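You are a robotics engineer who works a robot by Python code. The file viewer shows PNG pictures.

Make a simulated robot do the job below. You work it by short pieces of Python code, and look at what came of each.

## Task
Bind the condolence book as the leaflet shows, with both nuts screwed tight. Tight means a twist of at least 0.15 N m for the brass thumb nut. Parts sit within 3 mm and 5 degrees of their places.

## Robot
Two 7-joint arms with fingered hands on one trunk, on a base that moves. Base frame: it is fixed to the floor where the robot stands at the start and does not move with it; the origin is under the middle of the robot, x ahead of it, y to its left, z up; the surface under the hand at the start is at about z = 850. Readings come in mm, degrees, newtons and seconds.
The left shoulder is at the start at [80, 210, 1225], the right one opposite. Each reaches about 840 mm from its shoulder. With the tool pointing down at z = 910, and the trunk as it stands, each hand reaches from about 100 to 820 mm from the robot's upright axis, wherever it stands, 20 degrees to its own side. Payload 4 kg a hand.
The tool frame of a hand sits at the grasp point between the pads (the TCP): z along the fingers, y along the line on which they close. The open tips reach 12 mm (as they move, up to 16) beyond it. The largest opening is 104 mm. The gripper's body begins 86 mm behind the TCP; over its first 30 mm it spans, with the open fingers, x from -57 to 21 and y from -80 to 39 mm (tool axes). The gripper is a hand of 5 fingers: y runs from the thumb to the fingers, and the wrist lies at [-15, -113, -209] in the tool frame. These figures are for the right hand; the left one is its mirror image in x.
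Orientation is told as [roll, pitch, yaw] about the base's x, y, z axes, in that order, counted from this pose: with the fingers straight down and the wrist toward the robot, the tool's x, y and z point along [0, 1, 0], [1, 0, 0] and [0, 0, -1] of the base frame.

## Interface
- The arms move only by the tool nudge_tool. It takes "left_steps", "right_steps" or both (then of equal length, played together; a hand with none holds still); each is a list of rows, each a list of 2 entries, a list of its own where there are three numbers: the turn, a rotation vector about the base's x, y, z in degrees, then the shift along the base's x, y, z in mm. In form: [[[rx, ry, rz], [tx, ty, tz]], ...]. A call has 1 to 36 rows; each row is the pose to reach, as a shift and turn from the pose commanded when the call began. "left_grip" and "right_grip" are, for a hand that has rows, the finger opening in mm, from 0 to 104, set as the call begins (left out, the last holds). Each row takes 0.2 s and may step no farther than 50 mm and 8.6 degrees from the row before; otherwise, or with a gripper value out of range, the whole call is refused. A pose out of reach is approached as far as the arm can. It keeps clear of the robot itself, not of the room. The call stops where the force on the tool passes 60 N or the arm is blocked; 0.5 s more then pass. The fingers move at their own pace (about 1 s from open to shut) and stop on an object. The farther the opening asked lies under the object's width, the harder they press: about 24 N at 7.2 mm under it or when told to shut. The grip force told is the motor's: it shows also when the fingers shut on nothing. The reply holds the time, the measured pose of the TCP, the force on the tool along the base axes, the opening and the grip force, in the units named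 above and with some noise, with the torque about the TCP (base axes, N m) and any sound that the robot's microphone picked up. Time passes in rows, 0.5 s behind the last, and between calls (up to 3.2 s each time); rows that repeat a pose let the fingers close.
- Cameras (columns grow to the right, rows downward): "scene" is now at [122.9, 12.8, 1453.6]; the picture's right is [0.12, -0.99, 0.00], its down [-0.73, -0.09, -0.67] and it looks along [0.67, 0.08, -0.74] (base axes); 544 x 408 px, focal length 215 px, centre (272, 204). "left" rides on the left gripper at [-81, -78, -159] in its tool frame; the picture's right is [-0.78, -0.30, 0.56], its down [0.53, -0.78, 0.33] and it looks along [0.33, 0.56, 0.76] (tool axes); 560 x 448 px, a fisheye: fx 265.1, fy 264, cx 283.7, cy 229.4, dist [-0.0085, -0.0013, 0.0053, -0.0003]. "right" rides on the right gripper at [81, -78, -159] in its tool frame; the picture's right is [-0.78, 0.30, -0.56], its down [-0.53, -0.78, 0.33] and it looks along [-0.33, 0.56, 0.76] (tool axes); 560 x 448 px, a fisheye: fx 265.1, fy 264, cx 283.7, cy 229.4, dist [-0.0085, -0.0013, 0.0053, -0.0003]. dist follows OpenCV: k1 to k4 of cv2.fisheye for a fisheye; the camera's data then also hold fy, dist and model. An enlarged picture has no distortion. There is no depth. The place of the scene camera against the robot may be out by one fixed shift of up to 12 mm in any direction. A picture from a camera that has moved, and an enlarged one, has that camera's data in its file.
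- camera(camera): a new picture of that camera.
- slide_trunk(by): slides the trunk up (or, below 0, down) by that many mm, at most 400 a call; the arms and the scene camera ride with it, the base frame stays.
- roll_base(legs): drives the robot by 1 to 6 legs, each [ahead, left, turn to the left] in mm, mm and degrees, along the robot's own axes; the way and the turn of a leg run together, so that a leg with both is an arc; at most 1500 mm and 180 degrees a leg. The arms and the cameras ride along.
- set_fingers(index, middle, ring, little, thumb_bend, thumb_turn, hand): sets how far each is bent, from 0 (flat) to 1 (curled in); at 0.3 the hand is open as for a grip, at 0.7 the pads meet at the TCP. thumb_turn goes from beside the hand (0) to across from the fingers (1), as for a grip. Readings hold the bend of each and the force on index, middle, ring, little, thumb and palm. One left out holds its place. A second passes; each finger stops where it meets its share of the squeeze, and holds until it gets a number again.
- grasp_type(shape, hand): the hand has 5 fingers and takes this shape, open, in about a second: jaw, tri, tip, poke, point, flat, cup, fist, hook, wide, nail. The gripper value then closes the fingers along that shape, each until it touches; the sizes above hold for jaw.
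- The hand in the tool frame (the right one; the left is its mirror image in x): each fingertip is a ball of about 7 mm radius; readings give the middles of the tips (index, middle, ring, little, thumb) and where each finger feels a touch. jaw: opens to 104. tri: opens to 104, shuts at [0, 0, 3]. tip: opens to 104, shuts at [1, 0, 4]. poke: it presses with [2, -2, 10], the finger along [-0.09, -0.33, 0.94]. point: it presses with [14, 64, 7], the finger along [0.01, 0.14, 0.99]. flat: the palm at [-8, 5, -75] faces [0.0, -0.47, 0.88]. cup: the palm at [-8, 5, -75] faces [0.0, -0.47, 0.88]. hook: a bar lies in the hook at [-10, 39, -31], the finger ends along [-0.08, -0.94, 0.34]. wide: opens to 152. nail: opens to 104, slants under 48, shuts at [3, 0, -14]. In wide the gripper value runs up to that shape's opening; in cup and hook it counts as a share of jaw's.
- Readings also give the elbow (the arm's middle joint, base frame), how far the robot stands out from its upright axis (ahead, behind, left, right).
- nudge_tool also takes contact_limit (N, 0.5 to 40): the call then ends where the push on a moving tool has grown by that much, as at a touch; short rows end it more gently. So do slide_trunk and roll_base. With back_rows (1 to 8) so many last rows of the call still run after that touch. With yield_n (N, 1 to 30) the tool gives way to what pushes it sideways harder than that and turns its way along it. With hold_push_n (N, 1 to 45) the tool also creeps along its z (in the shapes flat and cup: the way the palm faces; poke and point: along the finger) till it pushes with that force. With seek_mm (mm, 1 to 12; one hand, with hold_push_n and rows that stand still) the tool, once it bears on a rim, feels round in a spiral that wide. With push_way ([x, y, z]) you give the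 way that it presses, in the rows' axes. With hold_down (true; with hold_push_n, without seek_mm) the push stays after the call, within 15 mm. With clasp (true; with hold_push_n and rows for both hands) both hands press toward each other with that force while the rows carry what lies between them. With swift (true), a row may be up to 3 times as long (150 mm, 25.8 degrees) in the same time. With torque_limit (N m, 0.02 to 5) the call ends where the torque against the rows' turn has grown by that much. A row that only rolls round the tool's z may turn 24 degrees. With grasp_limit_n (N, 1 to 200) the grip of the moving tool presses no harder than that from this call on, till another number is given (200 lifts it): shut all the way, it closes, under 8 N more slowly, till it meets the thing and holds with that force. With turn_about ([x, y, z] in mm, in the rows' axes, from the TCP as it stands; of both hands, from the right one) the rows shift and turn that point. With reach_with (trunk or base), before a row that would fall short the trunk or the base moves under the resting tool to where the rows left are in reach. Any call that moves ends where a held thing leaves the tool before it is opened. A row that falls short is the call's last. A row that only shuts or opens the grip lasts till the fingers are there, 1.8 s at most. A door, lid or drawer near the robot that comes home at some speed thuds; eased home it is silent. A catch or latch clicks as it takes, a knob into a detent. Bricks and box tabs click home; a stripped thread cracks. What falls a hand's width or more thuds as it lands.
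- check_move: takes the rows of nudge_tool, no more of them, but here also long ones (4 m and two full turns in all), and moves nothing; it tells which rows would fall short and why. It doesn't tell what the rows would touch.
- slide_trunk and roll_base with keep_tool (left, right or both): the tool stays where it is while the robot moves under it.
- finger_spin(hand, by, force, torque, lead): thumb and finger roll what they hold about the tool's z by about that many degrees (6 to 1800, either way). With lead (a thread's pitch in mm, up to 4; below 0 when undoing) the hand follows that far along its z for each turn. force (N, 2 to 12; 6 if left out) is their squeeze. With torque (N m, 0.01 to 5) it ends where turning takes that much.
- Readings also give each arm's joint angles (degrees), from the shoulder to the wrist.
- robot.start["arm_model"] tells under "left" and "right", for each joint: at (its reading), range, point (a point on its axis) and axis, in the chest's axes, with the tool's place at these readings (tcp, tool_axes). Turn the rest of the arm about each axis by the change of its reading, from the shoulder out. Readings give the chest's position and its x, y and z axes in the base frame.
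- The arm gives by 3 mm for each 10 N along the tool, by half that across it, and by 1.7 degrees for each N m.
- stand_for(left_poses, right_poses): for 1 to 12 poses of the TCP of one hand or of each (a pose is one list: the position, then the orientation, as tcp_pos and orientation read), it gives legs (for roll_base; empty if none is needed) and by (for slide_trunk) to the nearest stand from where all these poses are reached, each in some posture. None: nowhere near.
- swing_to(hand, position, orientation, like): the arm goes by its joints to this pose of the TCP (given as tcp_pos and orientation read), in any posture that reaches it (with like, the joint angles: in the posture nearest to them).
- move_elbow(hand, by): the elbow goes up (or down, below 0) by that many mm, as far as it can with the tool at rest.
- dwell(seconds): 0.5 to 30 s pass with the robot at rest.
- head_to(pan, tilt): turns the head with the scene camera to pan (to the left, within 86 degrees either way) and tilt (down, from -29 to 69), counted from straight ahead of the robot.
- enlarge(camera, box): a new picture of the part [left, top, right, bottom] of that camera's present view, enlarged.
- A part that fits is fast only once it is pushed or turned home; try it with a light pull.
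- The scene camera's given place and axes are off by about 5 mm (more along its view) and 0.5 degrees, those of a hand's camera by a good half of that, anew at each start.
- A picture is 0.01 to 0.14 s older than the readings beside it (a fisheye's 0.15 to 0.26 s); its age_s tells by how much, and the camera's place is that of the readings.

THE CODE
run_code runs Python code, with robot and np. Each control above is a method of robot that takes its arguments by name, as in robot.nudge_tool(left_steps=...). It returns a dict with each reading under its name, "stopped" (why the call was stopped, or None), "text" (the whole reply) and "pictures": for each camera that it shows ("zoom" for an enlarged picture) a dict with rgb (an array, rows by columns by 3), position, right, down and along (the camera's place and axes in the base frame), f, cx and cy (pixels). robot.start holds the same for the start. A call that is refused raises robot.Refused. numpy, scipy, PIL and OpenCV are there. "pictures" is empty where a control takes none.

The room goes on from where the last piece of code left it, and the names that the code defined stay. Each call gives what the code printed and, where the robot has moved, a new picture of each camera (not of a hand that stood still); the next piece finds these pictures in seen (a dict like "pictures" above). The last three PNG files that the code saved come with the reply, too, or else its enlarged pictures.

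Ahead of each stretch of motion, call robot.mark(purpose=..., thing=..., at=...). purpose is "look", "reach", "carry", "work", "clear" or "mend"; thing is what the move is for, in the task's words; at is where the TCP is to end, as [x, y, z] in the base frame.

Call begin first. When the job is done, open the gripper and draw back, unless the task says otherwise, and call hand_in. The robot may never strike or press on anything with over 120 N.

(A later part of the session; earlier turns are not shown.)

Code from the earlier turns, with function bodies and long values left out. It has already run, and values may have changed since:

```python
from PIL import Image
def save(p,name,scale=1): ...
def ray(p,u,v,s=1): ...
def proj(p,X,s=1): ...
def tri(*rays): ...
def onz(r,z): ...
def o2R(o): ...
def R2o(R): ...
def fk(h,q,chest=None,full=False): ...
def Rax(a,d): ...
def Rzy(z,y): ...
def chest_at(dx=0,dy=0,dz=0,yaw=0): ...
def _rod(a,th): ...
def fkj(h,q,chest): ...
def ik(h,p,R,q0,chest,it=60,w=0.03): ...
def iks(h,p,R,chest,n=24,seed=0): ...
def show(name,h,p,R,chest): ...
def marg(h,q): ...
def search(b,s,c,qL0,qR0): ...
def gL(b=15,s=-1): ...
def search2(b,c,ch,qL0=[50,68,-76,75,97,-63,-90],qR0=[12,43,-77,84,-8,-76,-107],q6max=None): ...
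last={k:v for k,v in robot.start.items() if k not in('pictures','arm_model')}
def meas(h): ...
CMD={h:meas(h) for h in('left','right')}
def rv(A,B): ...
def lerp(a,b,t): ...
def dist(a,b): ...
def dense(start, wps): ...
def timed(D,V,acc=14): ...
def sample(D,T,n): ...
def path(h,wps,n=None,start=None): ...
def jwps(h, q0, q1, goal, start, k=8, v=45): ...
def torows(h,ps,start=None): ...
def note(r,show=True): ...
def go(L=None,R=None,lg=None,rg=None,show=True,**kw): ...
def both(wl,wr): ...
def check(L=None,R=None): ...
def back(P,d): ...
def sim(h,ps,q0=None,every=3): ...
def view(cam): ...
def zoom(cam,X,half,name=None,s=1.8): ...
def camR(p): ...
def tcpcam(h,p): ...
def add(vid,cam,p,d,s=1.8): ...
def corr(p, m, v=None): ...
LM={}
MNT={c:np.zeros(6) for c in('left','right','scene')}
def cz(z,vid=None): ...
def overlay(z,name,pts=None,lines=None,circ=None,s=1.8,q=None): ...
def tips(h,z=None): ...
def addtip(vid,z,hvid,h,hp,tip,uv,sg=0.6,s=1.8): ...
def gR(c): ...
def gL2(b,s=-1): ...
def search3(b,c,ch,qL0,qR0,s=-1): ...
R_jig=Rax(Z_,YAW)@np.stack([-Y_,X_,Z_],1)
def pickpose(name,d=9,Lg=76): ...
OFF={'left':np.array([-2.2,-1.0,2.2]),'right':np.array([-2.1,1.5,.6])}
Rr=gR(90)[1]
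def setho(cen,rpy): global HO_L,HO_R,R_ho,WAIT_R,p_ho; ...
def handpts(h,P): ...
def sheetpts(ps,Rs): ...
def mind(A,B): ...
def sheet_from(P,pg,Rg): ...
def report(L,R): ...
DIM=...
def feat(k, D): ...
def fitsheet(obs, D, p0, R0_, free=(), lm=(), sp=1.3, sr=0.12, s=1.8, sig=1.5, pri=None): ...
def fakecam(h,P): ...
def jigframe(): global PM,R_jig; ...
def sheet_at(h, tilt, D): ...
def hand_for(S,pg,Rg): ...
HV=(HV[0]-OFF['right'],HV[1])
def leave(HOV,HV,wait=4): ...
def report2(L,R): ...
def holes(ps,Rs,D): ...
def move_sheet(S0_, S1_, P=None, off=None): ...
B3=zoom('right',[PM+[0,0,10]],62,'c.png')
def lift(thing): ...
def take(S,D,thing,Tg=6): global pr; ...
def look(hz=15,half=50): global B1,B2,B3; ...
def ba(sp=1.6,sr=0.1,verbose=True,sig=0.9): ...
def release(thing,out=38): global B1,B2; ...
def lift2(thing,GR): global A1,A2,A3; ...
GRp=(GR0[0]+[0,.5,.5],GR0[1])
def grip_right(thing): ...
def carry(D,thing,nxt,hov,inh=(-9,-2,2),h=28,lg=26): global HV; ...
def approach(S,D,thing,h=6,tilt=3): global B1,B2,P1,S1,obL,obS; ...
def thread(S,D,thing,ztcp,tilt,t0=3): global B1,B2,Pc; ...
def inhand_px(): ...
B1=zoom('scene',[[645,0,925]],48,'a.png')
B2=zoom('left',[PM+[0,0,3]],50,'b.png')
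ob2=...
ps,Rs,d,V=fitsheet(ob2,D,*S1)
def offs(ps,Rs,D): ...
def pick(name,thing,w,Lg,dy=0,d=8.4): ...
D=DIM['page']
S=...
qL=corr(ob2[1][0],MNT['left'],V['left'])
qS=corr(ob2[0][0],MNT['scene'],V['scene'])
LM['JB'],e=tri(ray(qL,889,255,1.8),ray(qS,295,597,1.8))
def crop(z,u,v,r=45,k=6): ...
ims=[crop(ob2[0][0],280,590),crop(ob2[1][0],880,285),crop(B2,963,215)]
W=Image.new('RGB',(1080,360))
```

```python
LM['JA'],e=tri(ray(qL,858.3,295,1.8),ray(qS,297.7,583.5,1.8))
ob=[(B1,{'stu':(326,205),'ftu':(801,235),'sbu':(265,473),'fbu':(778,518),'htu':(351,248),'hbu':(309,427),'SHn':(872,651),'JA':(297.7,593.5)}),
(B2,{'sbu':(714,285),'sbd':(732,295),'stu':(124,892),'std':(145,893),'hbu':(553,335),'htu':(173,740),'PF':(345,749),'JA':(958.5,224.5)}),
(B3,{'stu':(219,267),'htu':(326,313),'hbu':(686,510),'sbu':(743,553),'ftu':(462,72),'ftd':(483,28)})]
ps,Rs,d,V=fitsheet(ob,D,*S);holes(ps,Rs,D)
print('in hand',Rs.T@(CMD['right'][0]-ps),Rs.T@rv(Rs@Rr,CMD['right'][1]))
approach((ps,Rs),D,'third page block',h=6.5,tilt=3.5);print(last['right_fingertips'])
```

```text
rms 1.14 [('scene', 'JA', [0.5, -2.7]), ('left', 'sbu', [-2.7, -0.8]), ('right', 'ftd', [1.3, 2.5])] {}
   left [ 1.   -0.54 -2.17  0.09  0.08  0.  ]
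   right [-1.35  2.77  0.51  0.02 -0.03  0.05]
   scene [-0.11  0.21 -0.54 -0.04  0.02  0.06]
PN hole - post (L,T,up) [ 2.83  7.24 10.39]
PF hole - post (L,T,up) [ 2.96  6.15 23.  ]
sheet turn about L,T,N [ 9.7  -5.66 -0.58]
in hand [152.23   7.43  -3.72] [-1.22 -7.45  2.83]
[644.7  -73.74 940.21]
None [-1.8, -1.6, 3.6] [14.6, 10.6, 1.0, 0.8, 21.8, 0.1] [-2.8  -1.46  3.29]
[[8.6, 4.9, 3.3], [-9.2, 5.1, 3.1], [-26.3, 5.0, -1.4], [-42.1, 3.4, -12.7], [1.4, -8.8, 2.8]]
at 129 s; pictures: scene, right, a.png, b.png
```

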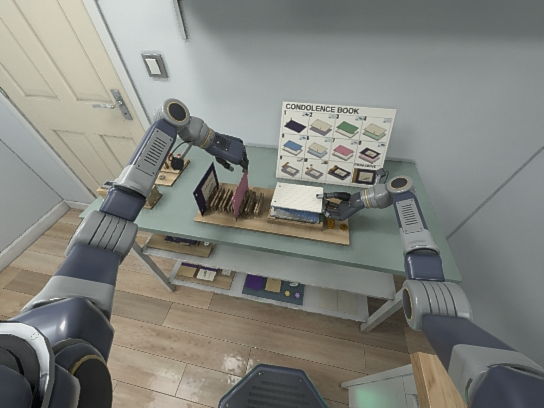

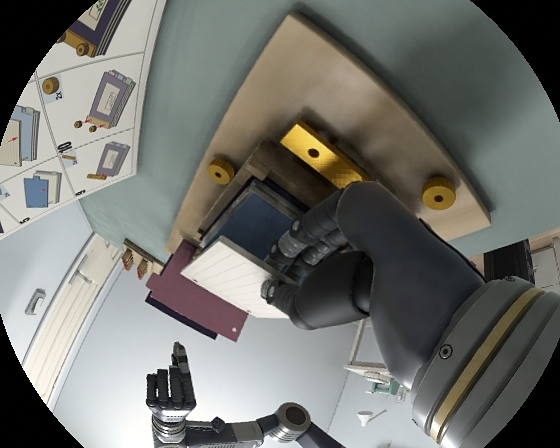

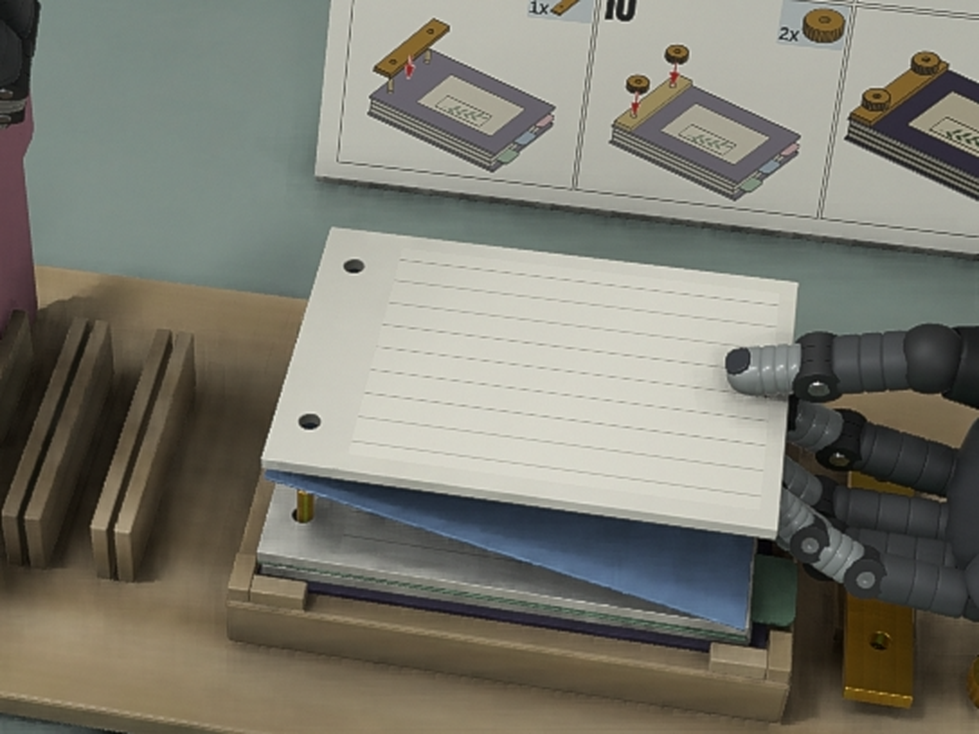

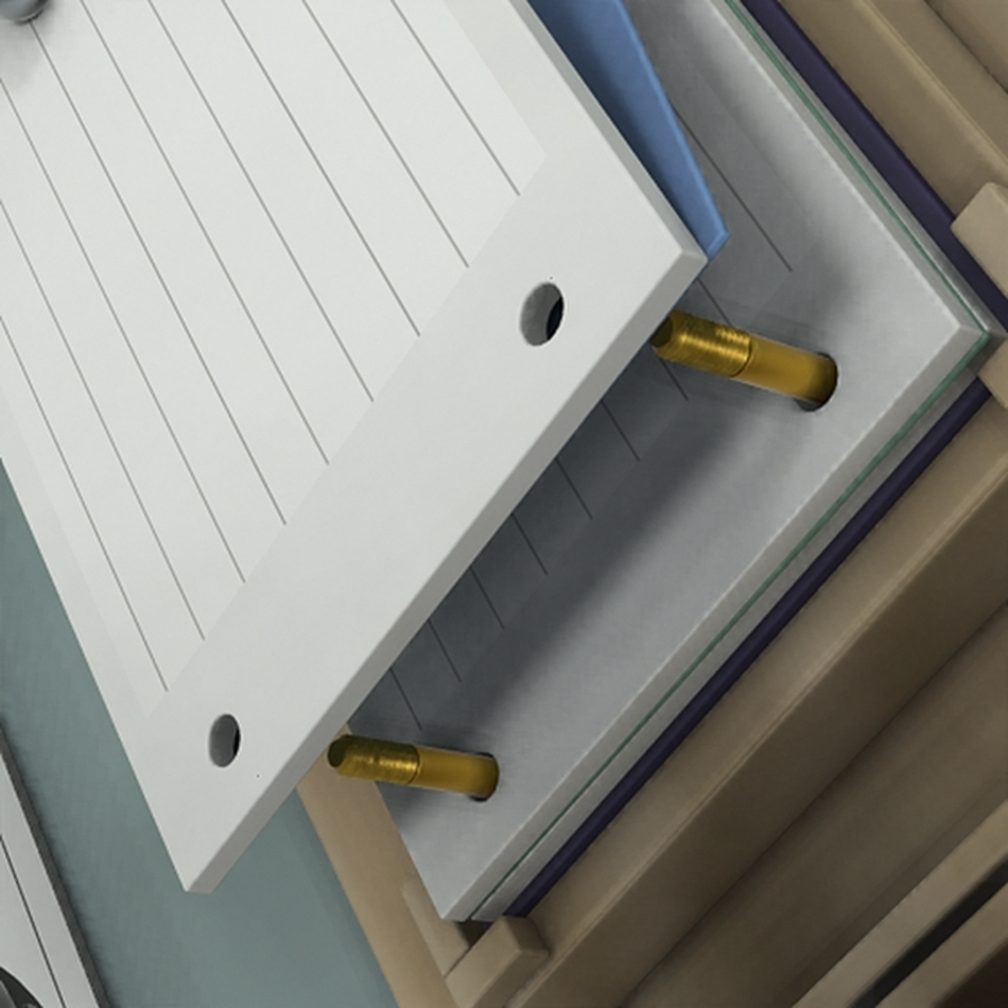

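```python
print(last.get('right_touch'))
z=zoom('right',[PM+R_jig@[110,30,-10]],75,'a.png');z=zoom('scene',[PM+R_jig@[150,-10,-10]],26,'b.png');z=zoom('left',[PM+R_jig@[80,-30,-10]],50,'c.png')
```

```text
[[8.1, 1.4, 4.1], [-10.5, -0.3, 3.7], [-26.1, 0.1, -0.8], [-41.6, -2.9, -12.3], [1.1, -3.7, 1.7]]
at 129 s; pictures: a.png, b.png, c.png
```

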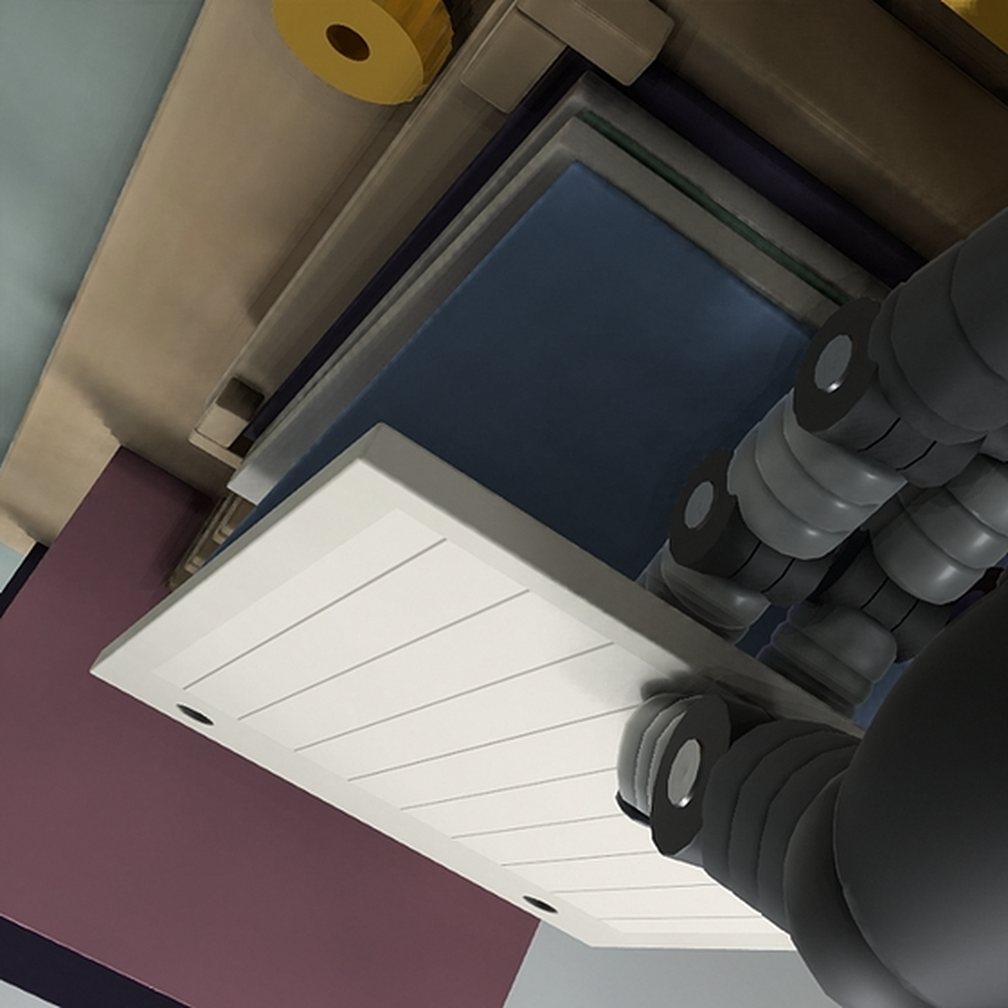

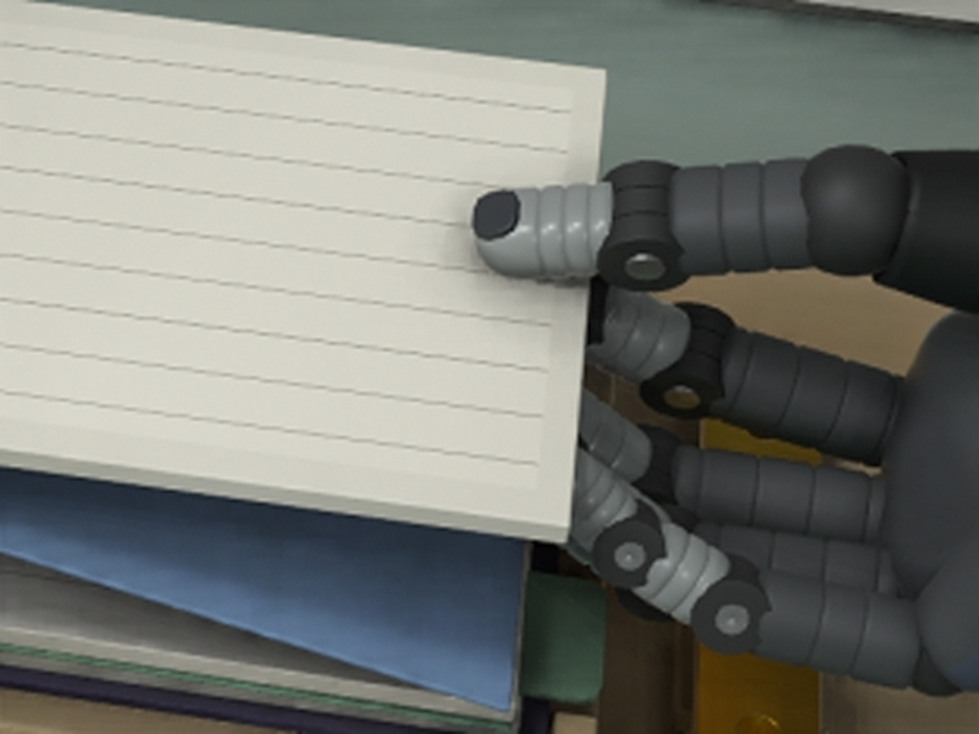

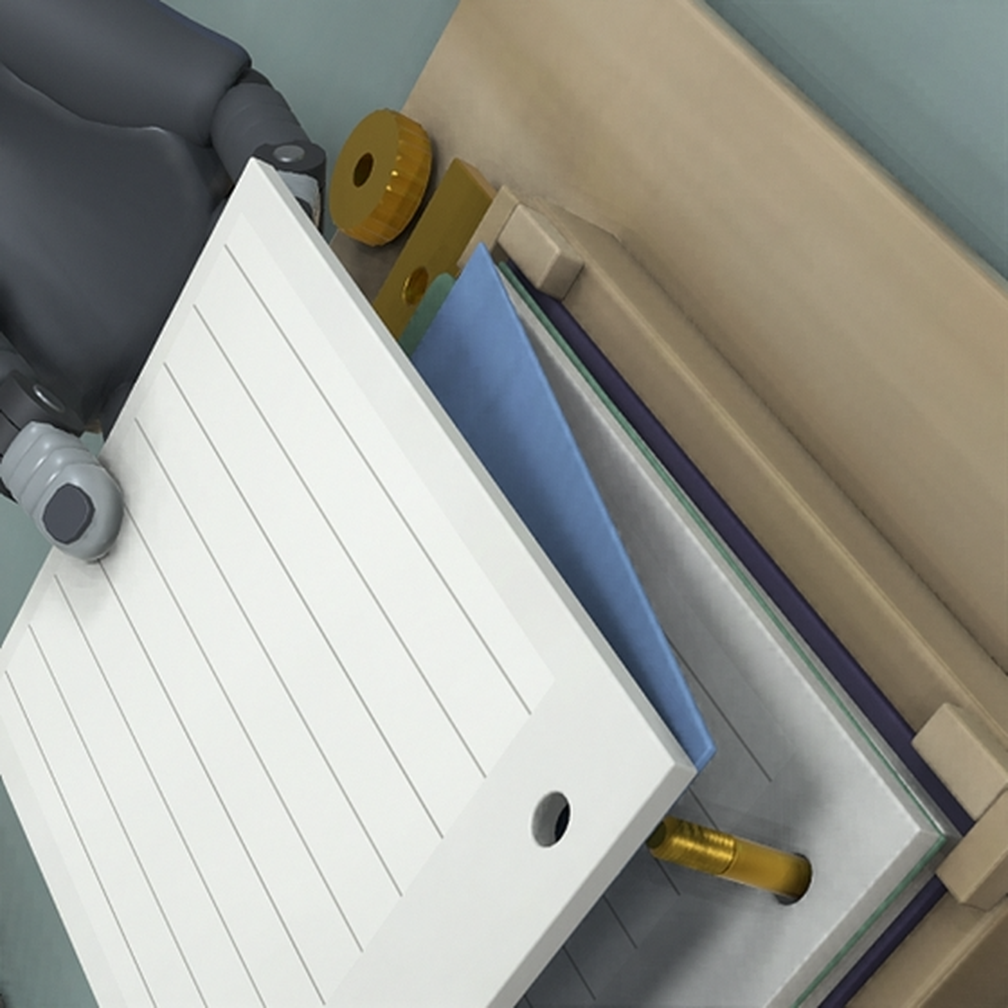

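```python
robot.mark(purpose='mend',thing='blue divider',at=[float(x) for x in HV[0]])
R=path('right',[(*HV,5.5)]);print(len(R));r=go(None,R+[R[-1]]*2);print(r['right_fingertips'])
B1=zoom('scene',[[645,0,925]],48,'a.png');B2=zoom('left',[PM+[0,0,3]],50,'b.png');z=zoom('right',[PM+R_jig@[110,30,-10]],75,'c.png')
```

```text
11
left [ 654.   194.3 1032.5] err [-0.77 -1.3   0.92] [-0.09  0.11 -0.1 ] F [-1.1, -0.3, 1.1] M [-0.03, -0.02, -0.03] w 24.3 0.1 ff [0.0, 0.0, 0.0, 0.0, 0.0, 0.0] q [ 31.  71. -46.  54.  83. -84. -90.]
right [649.  -75.  958.2] err [0.17 1.58 2.08] [-0.21  0.04 -0.19] F [0.7, 0.4, 0.2] M [-0.04, 0.01, -0.02] w 1.3 24.1 ff [14.0, 4.6, 1.5, 0.1, 19.3, 0.1] q [ 16.  49. -18.  47.  68. -83.  88.]
t 131.2 [4.5, 0.0, 1224.0] {'left_mean force': [0.2, 0.04, -0.17], 'right_mean force': [-0.39, 0.03, -0.06], 'right_touch': [[4.2, 2.3, 3.6], [-9.8, 0.6, 4.0], [-25.8, 0.0, -1.0], None, [-0.9, -4.0, 1.7]], "right joints allow a turn about the tool's z of": [30.0, -120.0]}
[[4.3, 6.5, 3.3], [-11.2, 6.1, 3.0], [-26.0, 4.7, -1.9], [-41.6, 3.2, -13.2], [0.7, -9.0, 1.5]]
at 131 s; pictures: scene, right, a.png, b.png, c.png
```

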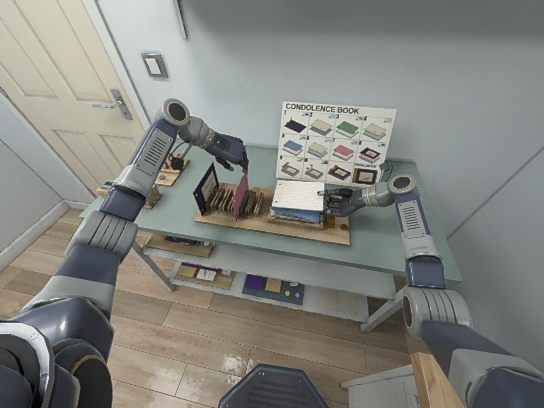

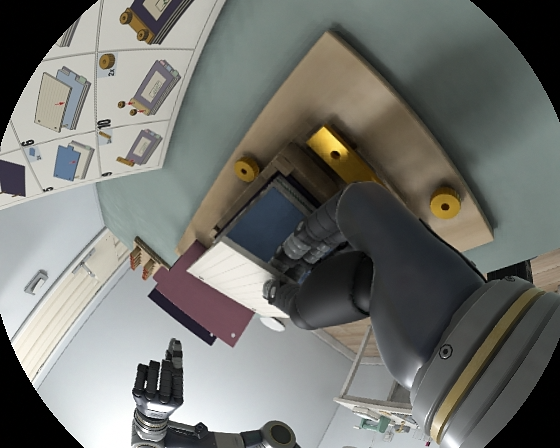

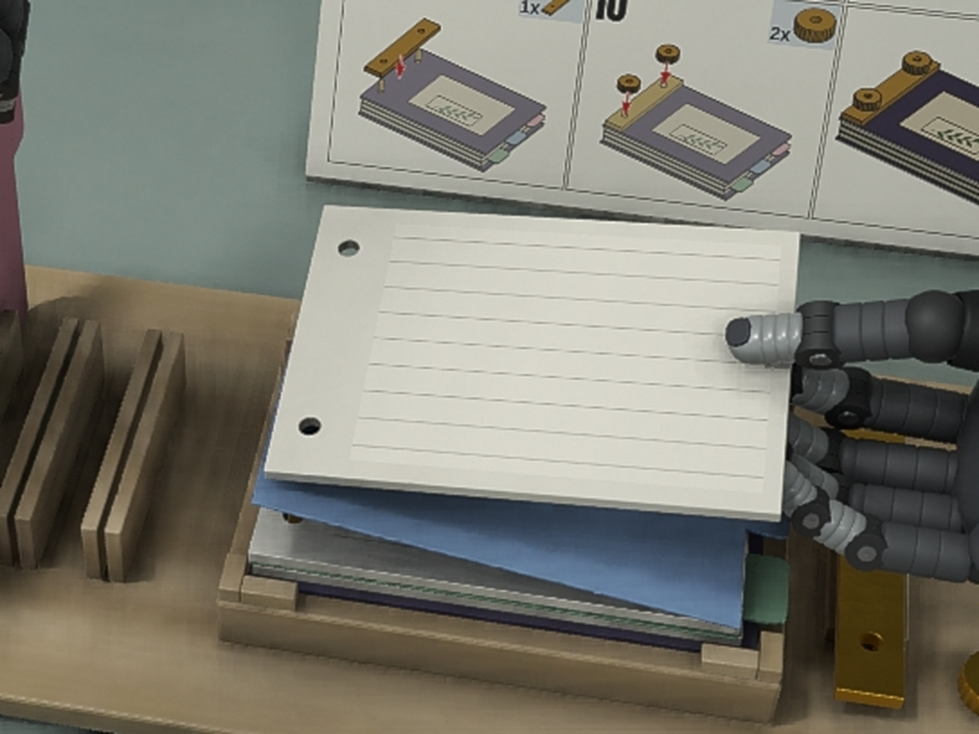

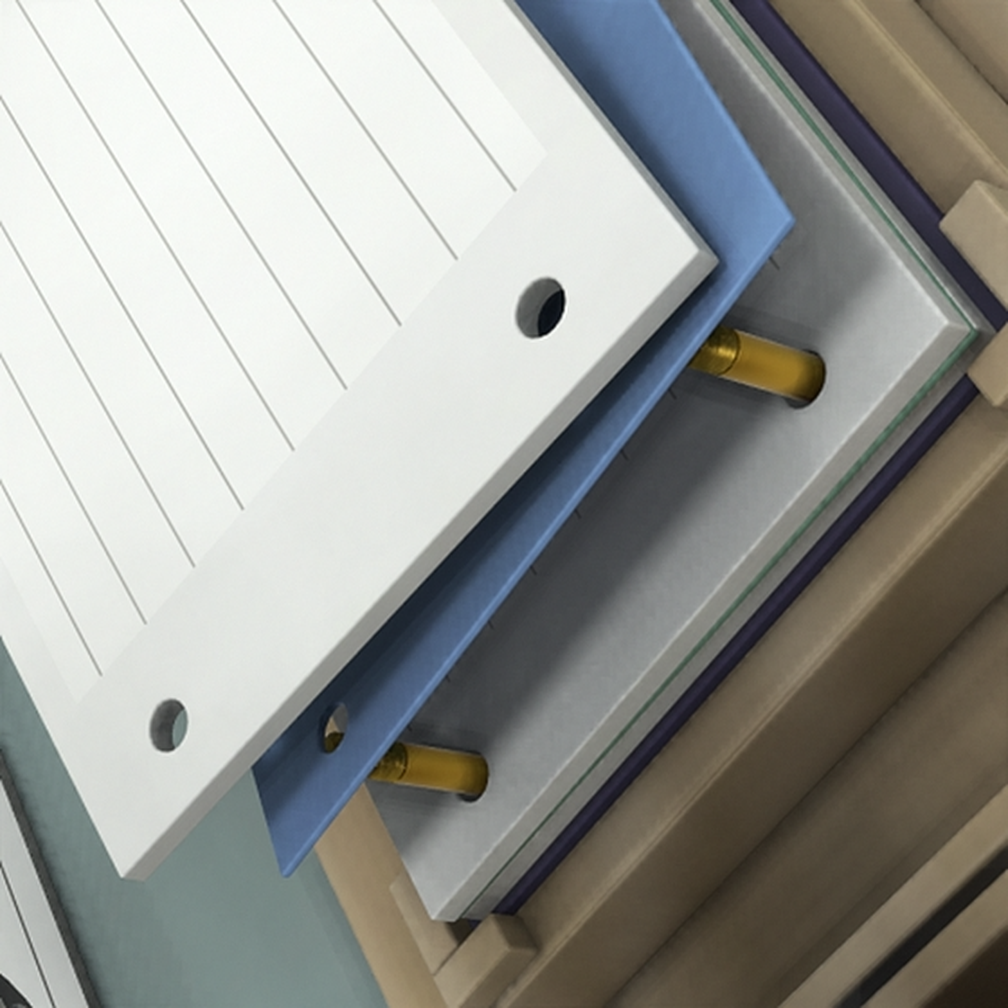

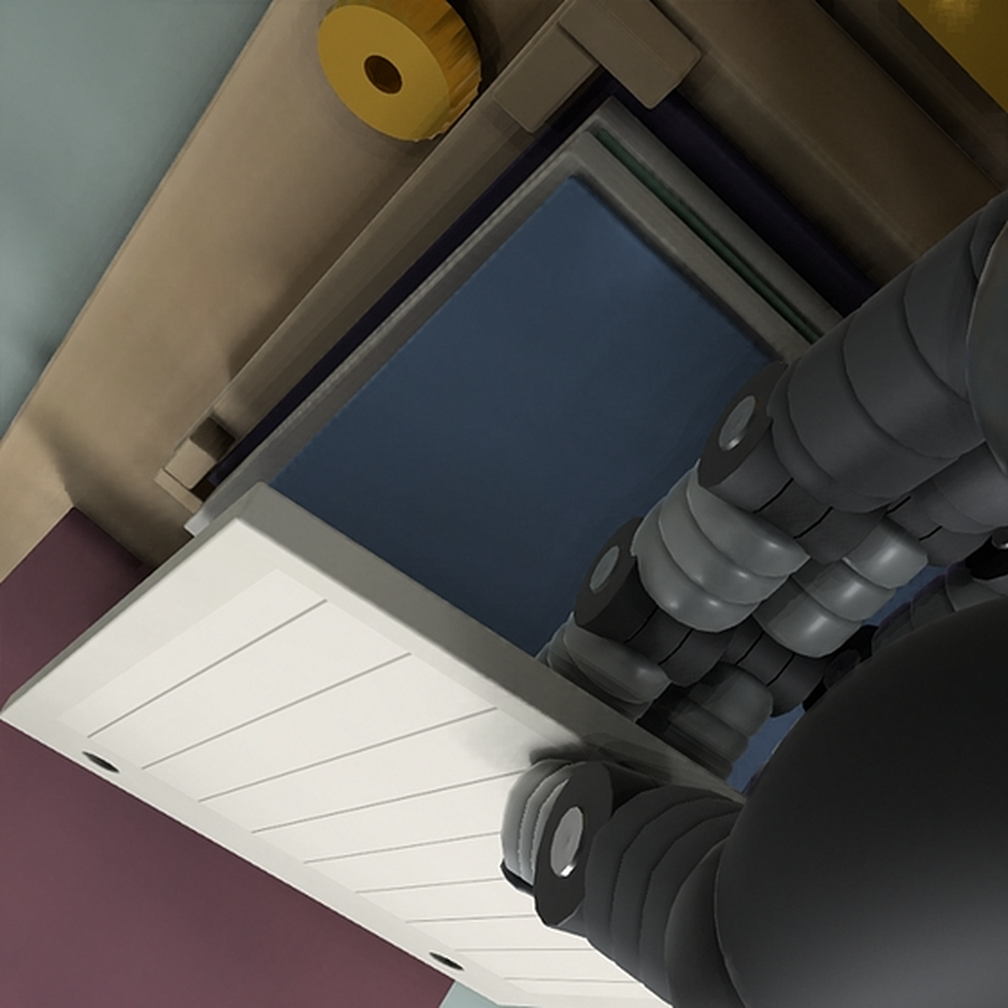

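```python
AS=(HV[0]+[-12,-90,30],HV[1])
robot.mark(purpose='mend',thing='blue divider',at=[float(x) for x in AS[0]])
R=path('right',[(HV[0]+[0,-5,22],HV[1],15,10),(*AS,25)]);check(None,R);r=go(None,R+[R[-1]]);print(r['right_fingertips'])
B1=zoom('scene',[[645,0,915]],48,'a.png');B2=zoom('left',[PM+[0,0,-5]],52,'b.png');B4=zoom('scene',[PM],24,'c.png')
```

```text
every row is in reach
right fingertips at the last pose, as now bent (base frame): [[641.0, -164.0, 982.0], [626.0, -162.0, 979.0], [611.0, -165.0, 977.0], [594.0, -174.0, 975.0], [634.0, -165.0, 996.0]]
left [ 654.   194.  1032.5] err [-0.77 -1.6   0.92] [ 0.02  0.2  -0.1 ] F [0.5, 0.6, 0.1] M [0.03, 0.04, -0.01] w 24.3 0.0 ff [0.0, 0.1, 0.1, 0.0, 0.0, 0.0] q [ 31.  71. -46.  54.  83. -84. -90.]
right [ 636.  -166.7  987.5] err [-0.83 -0.12  1.38] [-0.17  0.04 -0.19] F [-0.8, -0.5, 0.1] M [-0.04, 0.04, -0.01] w 1.3 23.6 ff [14.4, 4.8, 1.4, 0.1, 19.8, 0.0] q [ 25.  53. -17.  47.  70. -93.  84.]
t 133.4 [4.3, 0.1, 1224.7] {'right_touch': [[3.6, 2.1, 3.8], [-9.8, 1.3, 3.6], [-26.1, 0.5, -0.4], None, [-0.8, -4.0, 1.9]], "right joints allow a turn about the tool's z of": [30.0, -120.0]}
[[3.6, 6.5, 4.6], [-11.2, 6.1, 3.0], [-26.0, 4.7, -1.9], [-41.6, 3.2, -13.2], [-0.1, -8.4, 1.8]]
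at 133 s; pictures: scene, right, a.png, b.png, c.png
```

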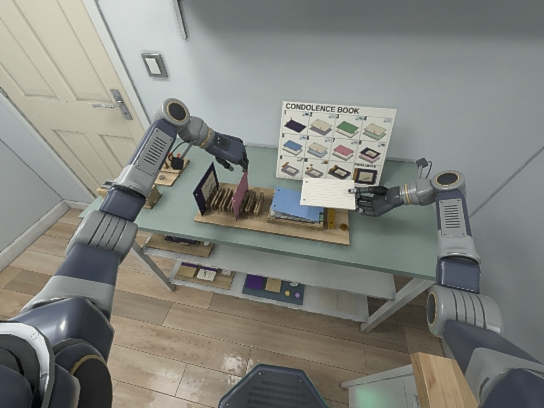

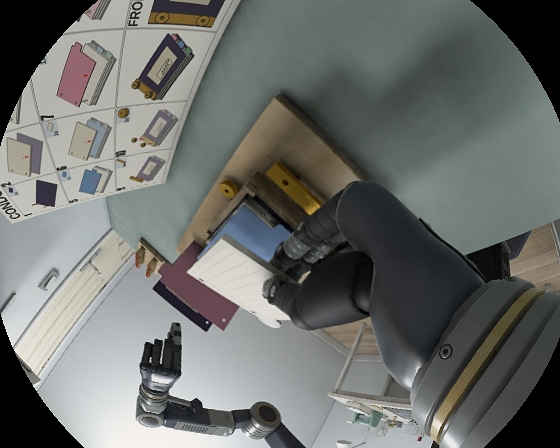

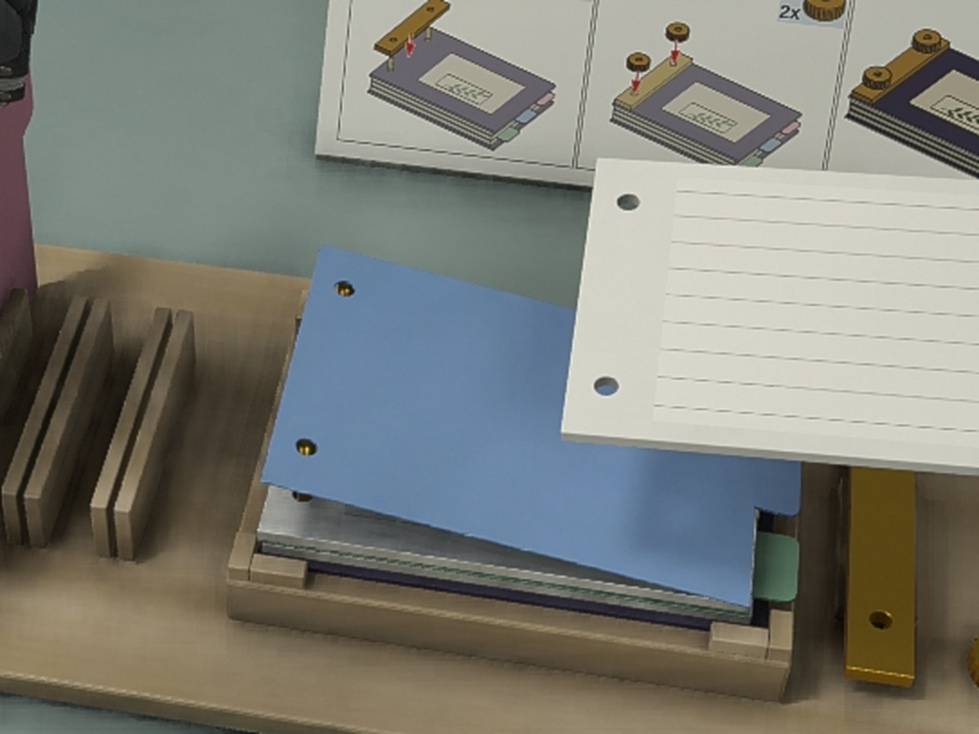

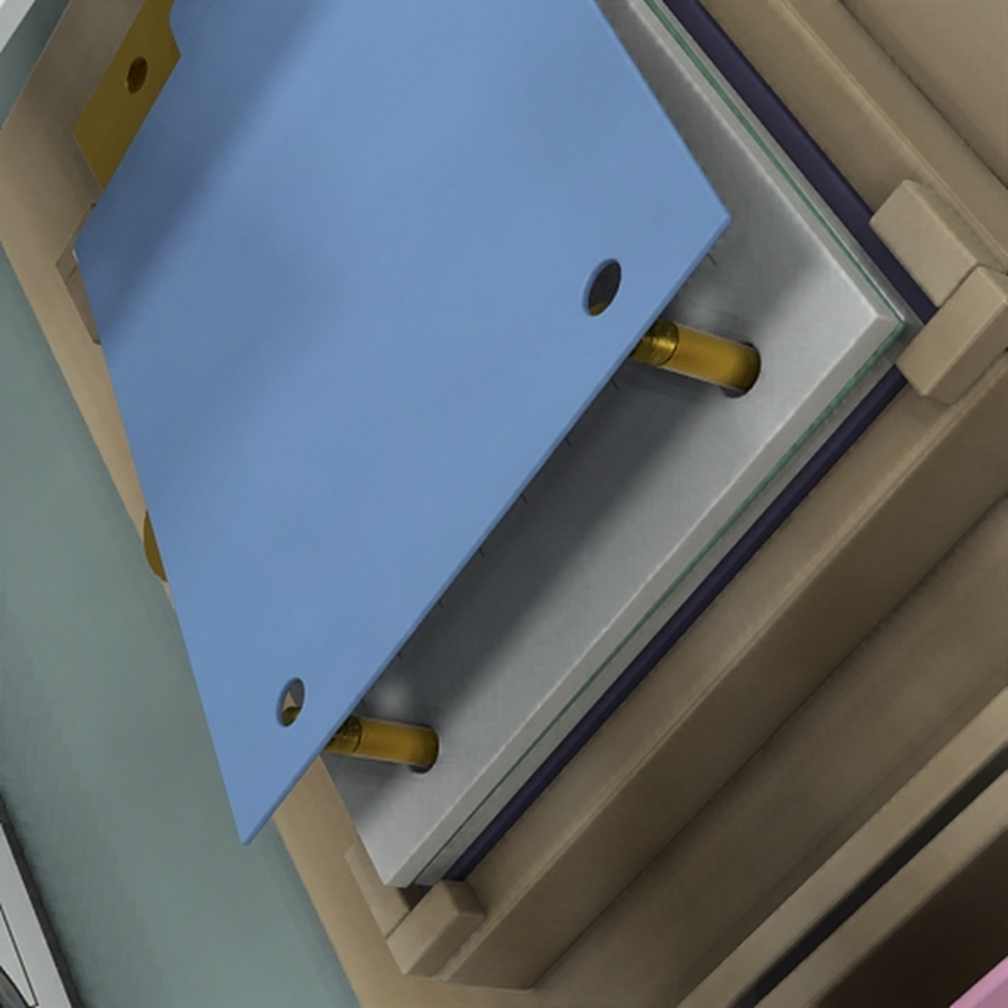

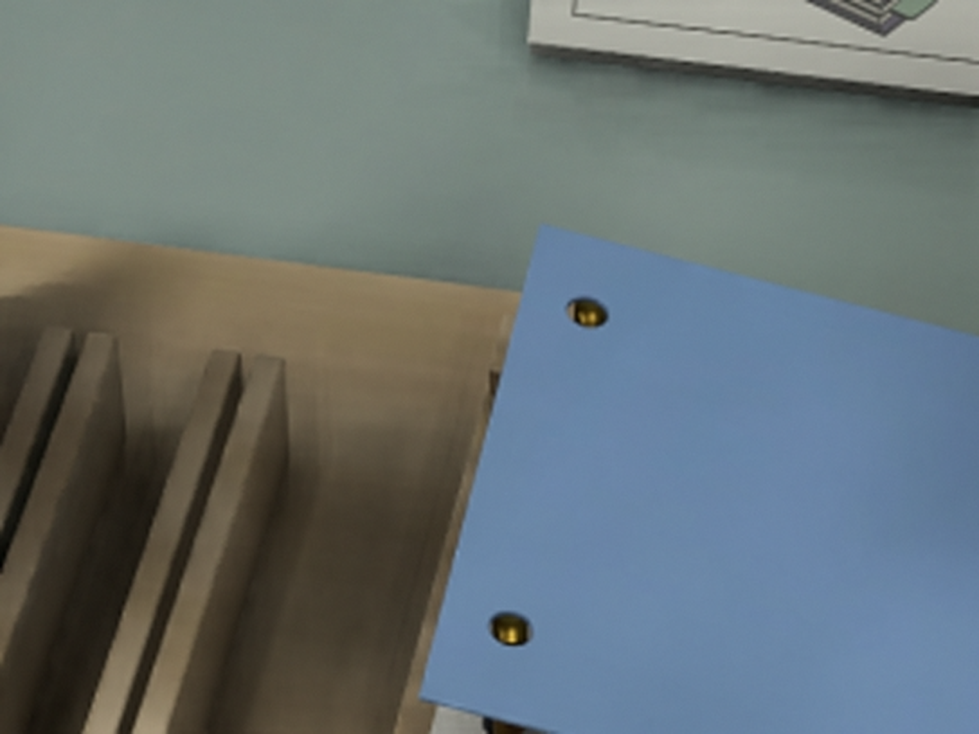

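```python
Db=DIM['div']
obm=[(B1,{'stu':(322,245),'sbu':(261,481),'fbu':(750,607),'htu':(344,289),'hbu':(306,447),'SHn':(881,620),'JA':(307,562)}),
(B2,{'sbu':(728,215),'stu':(243,845),'hbu':(602,287),'htu':(290,702),'ftu':(76,247),'JA':(870,223),'SHf':(136,75)})]
pb,Rb,d,Vm=fitsheet(obm,Db,*sheet_at(1,-10,Db));holes(pb,Rb,Db)
qL=corr(B2,MNT['left'],Vm['left']);qS=corr(B1,MNT['scene'],Vm['scene'])
print('post bases',onz(ray(qL,739,368,1.8),901),onz(ray(qL,423,749,1.8),901),onz(ray(qS,302,494,1.8),901))
print('left true-cmd',tcpcam('left',B2)[0]+Vm['left'][:3]-CMD['left'][0])
E=pb+Rb@[35,-Db['W']/2,0];print('edge',E)
Rp=CMD['left'][1];Tj=R_jig[:,1]
Pcon=E-Tj*7.3-Rp@[0,0,3]+[0,0,.5]-OFF['left'];print(Pcon)
P0=Pcon-Tj*6
L=path('left',[(P0+[-5,15,75],Rp,35,35),(P0,Rp,14)]);R=path('right',[(AS[0]+[0,-30,5],AS[1],15)])
for i in range(0,len(L),2):
    print(np.round(L[i][0]),round(mind(handpts('left',L[i]),sheetpts(*sheet_from(R[min(i,len(R)-1)],np.array([153,8,0]),Rr)))))
check(L,None)
```

```text
rms 0.6 [] {}
   left [ 0.75 -0.12 -0.97 -0.05 -0.03 -0.05]
   scene [-0.05  0.09  0.29  0.01 -0.02  0.01]
PN hole - post (L,T,up) [ 0.6  -4.57  1.09]
PF hole - post (L,T,up) [-0.2  -4.59  1.18]
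sheet turn about L,T,N [ 0.05 10.6   0.62]
post bases [609.53  70.18 901.  ] [684.72  64.53 901.  ] [609.79  71.33 901.  ]
left true-cmd [-0.84 -1.36  1.81]
edge [585.14  47.72 924.93]
[577.8   49.84 925.95]
[ 649.  187. 1030.] 167
[ 618.  141. 1019.] 139
[ 581.   87. 1005.] 80
[569.  60. 974.] 48
[570.  55. 947.] 44
[572.  50. 926.] 38
every row is in reach
left fingertips at the last pose, as now bent (base frame): [[572.0, 29.0, 924.0], [559.0, 53.0, 974.0], [572.0, 56.0, 988.0], [579.0, 58.0, 999.0], [574.0, 70.0, 925.0]]
at 133 s; pictures: scene
```

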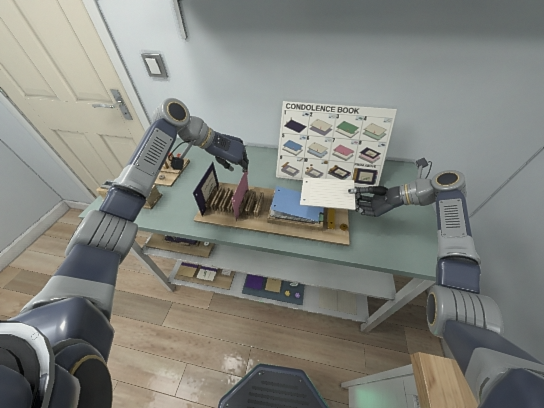

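```python
robot.mark(purpose='mend',thing='blue divider',at=[float(x) for x in P0])
r=go(L+[L[-1]],R,lg=2);print(r['left_fingertips'])
B1=zoom('scene',[PM+[-20,0,0]],30,'a.png');B2=zoom('left',[E+[15,10,0]],62,'b.png')
```

```text
left [572.   49.4 927.1] err [ 0.19 -0.87  1.15] [ 0.02  0.2  -0.1 ] F [-0.8, 0.2, -0.4] M [0.01, 0.02, -0.02] w 0.1 24.0 ff [0.0, 0.1, 0.0, 0.0, 0.1, 0.0] q [ 29.  52. -59.  79.  68. -69. -71.]
right [ 635.5 -196.4  991.9] err [-1.33  0.18  0.78] [-0.15  0.04 -0.18] F [0.3, -0.8, -0.2] M [-0.04, -0.03, -0.01] w 1.2 23.8 ff [14.2, 4.7, 1.3, 0.0, 19.6, 0.0] q [ 28.  55. -16.  44.  70. -96.  82.]
t 136.5 [4.0, -0.4, 1224.5] {'right_touch': [[5.2, 1.7, 3.1], [-11.5, 0.8, 4.1], [-26.1, 0.1, -1.1], None, [0.2, -4.8, 2.2]], "left joints allow a turn about the tool's z of": [140.0, -260.0], "right joints allow a turn about the tool's z of": [30.0, -120.0]}
[[-2.3, 4.1, 4.7], [7.7, -1.7, -58.0], [25.2, -3.9, -66.0], [36.5, -5.8, -71.5], [4.4, -2.3, 2.1]]
at 137 s; pictures: scene, right, left, a.png, b.png
```

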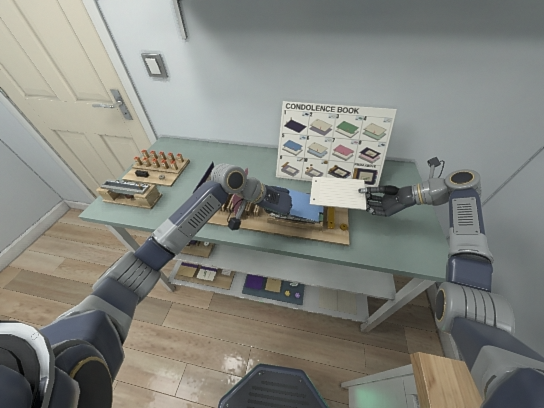

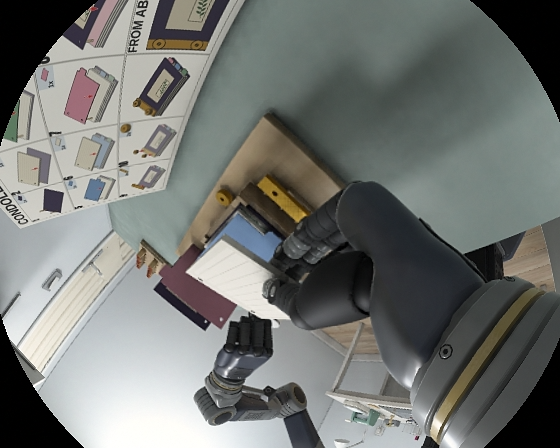

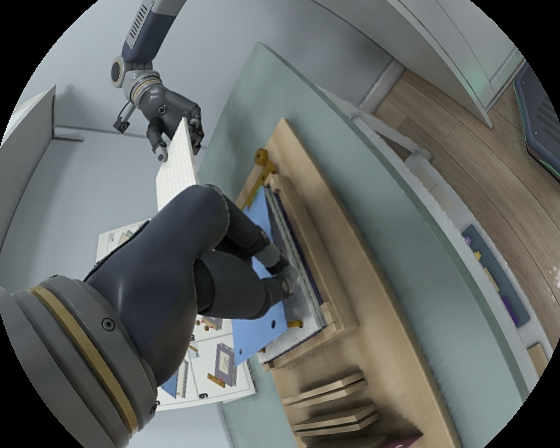

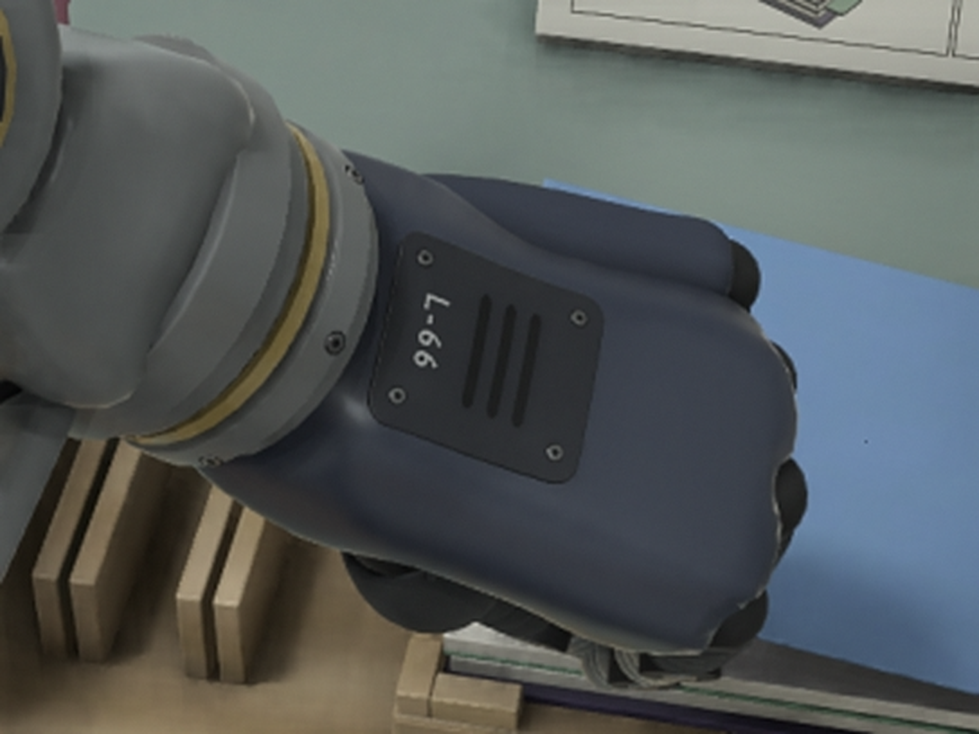

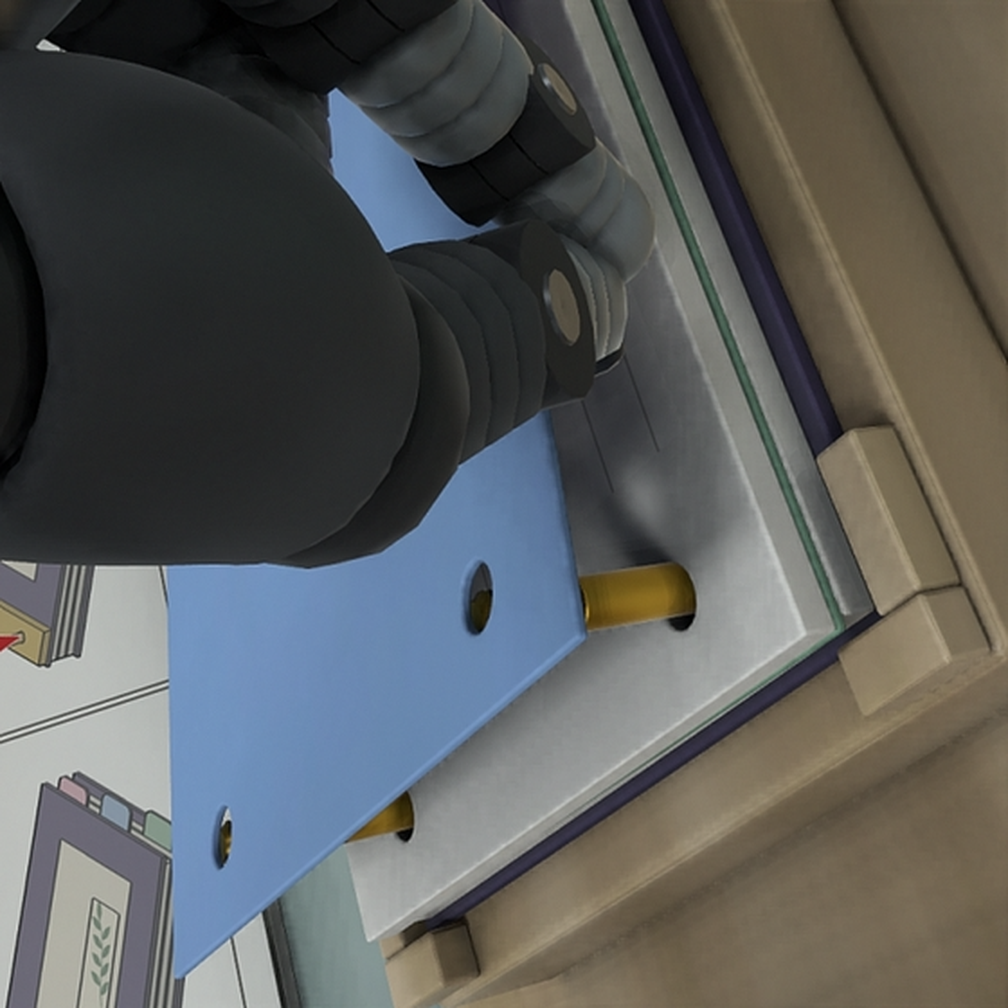

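```python
Pp=(CMD['left'][0]+Tj*5+[0,0,-1.5],CMD['left'][1])
robot.mark(purpose='mend',thing='blue divider',at=[float(x) for x in Pp[0]])
L=path('left',[(*Pp,1.2)]);r=go(L+[L[-1]]);print(r['left_fingertips'])
B2=zoom('left',[E+[15,10,0]],62,'b.png')
```

```text
left [577.1  50.  927.4] err [0.3  0.09 2.95] [ 0.02  0.2  -0.1 ] F [-0.3, 0.1, 0.1] M [0.01, 0.0, 0.0] w 0.1 23.8 ff [0.0, 0.1, 0.1, 0.0, 0.0, 0.0] q [ 28.  52. -59.  78.  68. -68. -72.]
right [ 635.5 -196.4  991.9] err [-1.33  0.18  0.78] [-0.15  0.04 -0.18] F [0.2, 0.1, -0.1] M [-0.05, -0.04, -0.03] w 0.0 24.4 ff [13.7, 4.0, 1.5, 0.0, 18.6, 0.0] q [ 28.  55. -16.  44.  70. -96.  82.]
t 137.8 [4.1, -0.4, 1224.5] {'right_touch': [[6.6, 0.5, 4.2], [-11.3, 0.6, 4.5], [-26.8, 0.3, -1.0], None, [0.2, -3.5, 1.8]], "left joints allow a turn about the tool's z of": [130.0, -260.0]}
[[-2.3, 4.1, 4.7], [7.7, -1.7, -58.0], [25.2, -3.9, -66.0], [36.5, -5.8, -71.5], [4.4, -2.3, 2.1]]
at 138 s; pictures: scene, left, b.png
```

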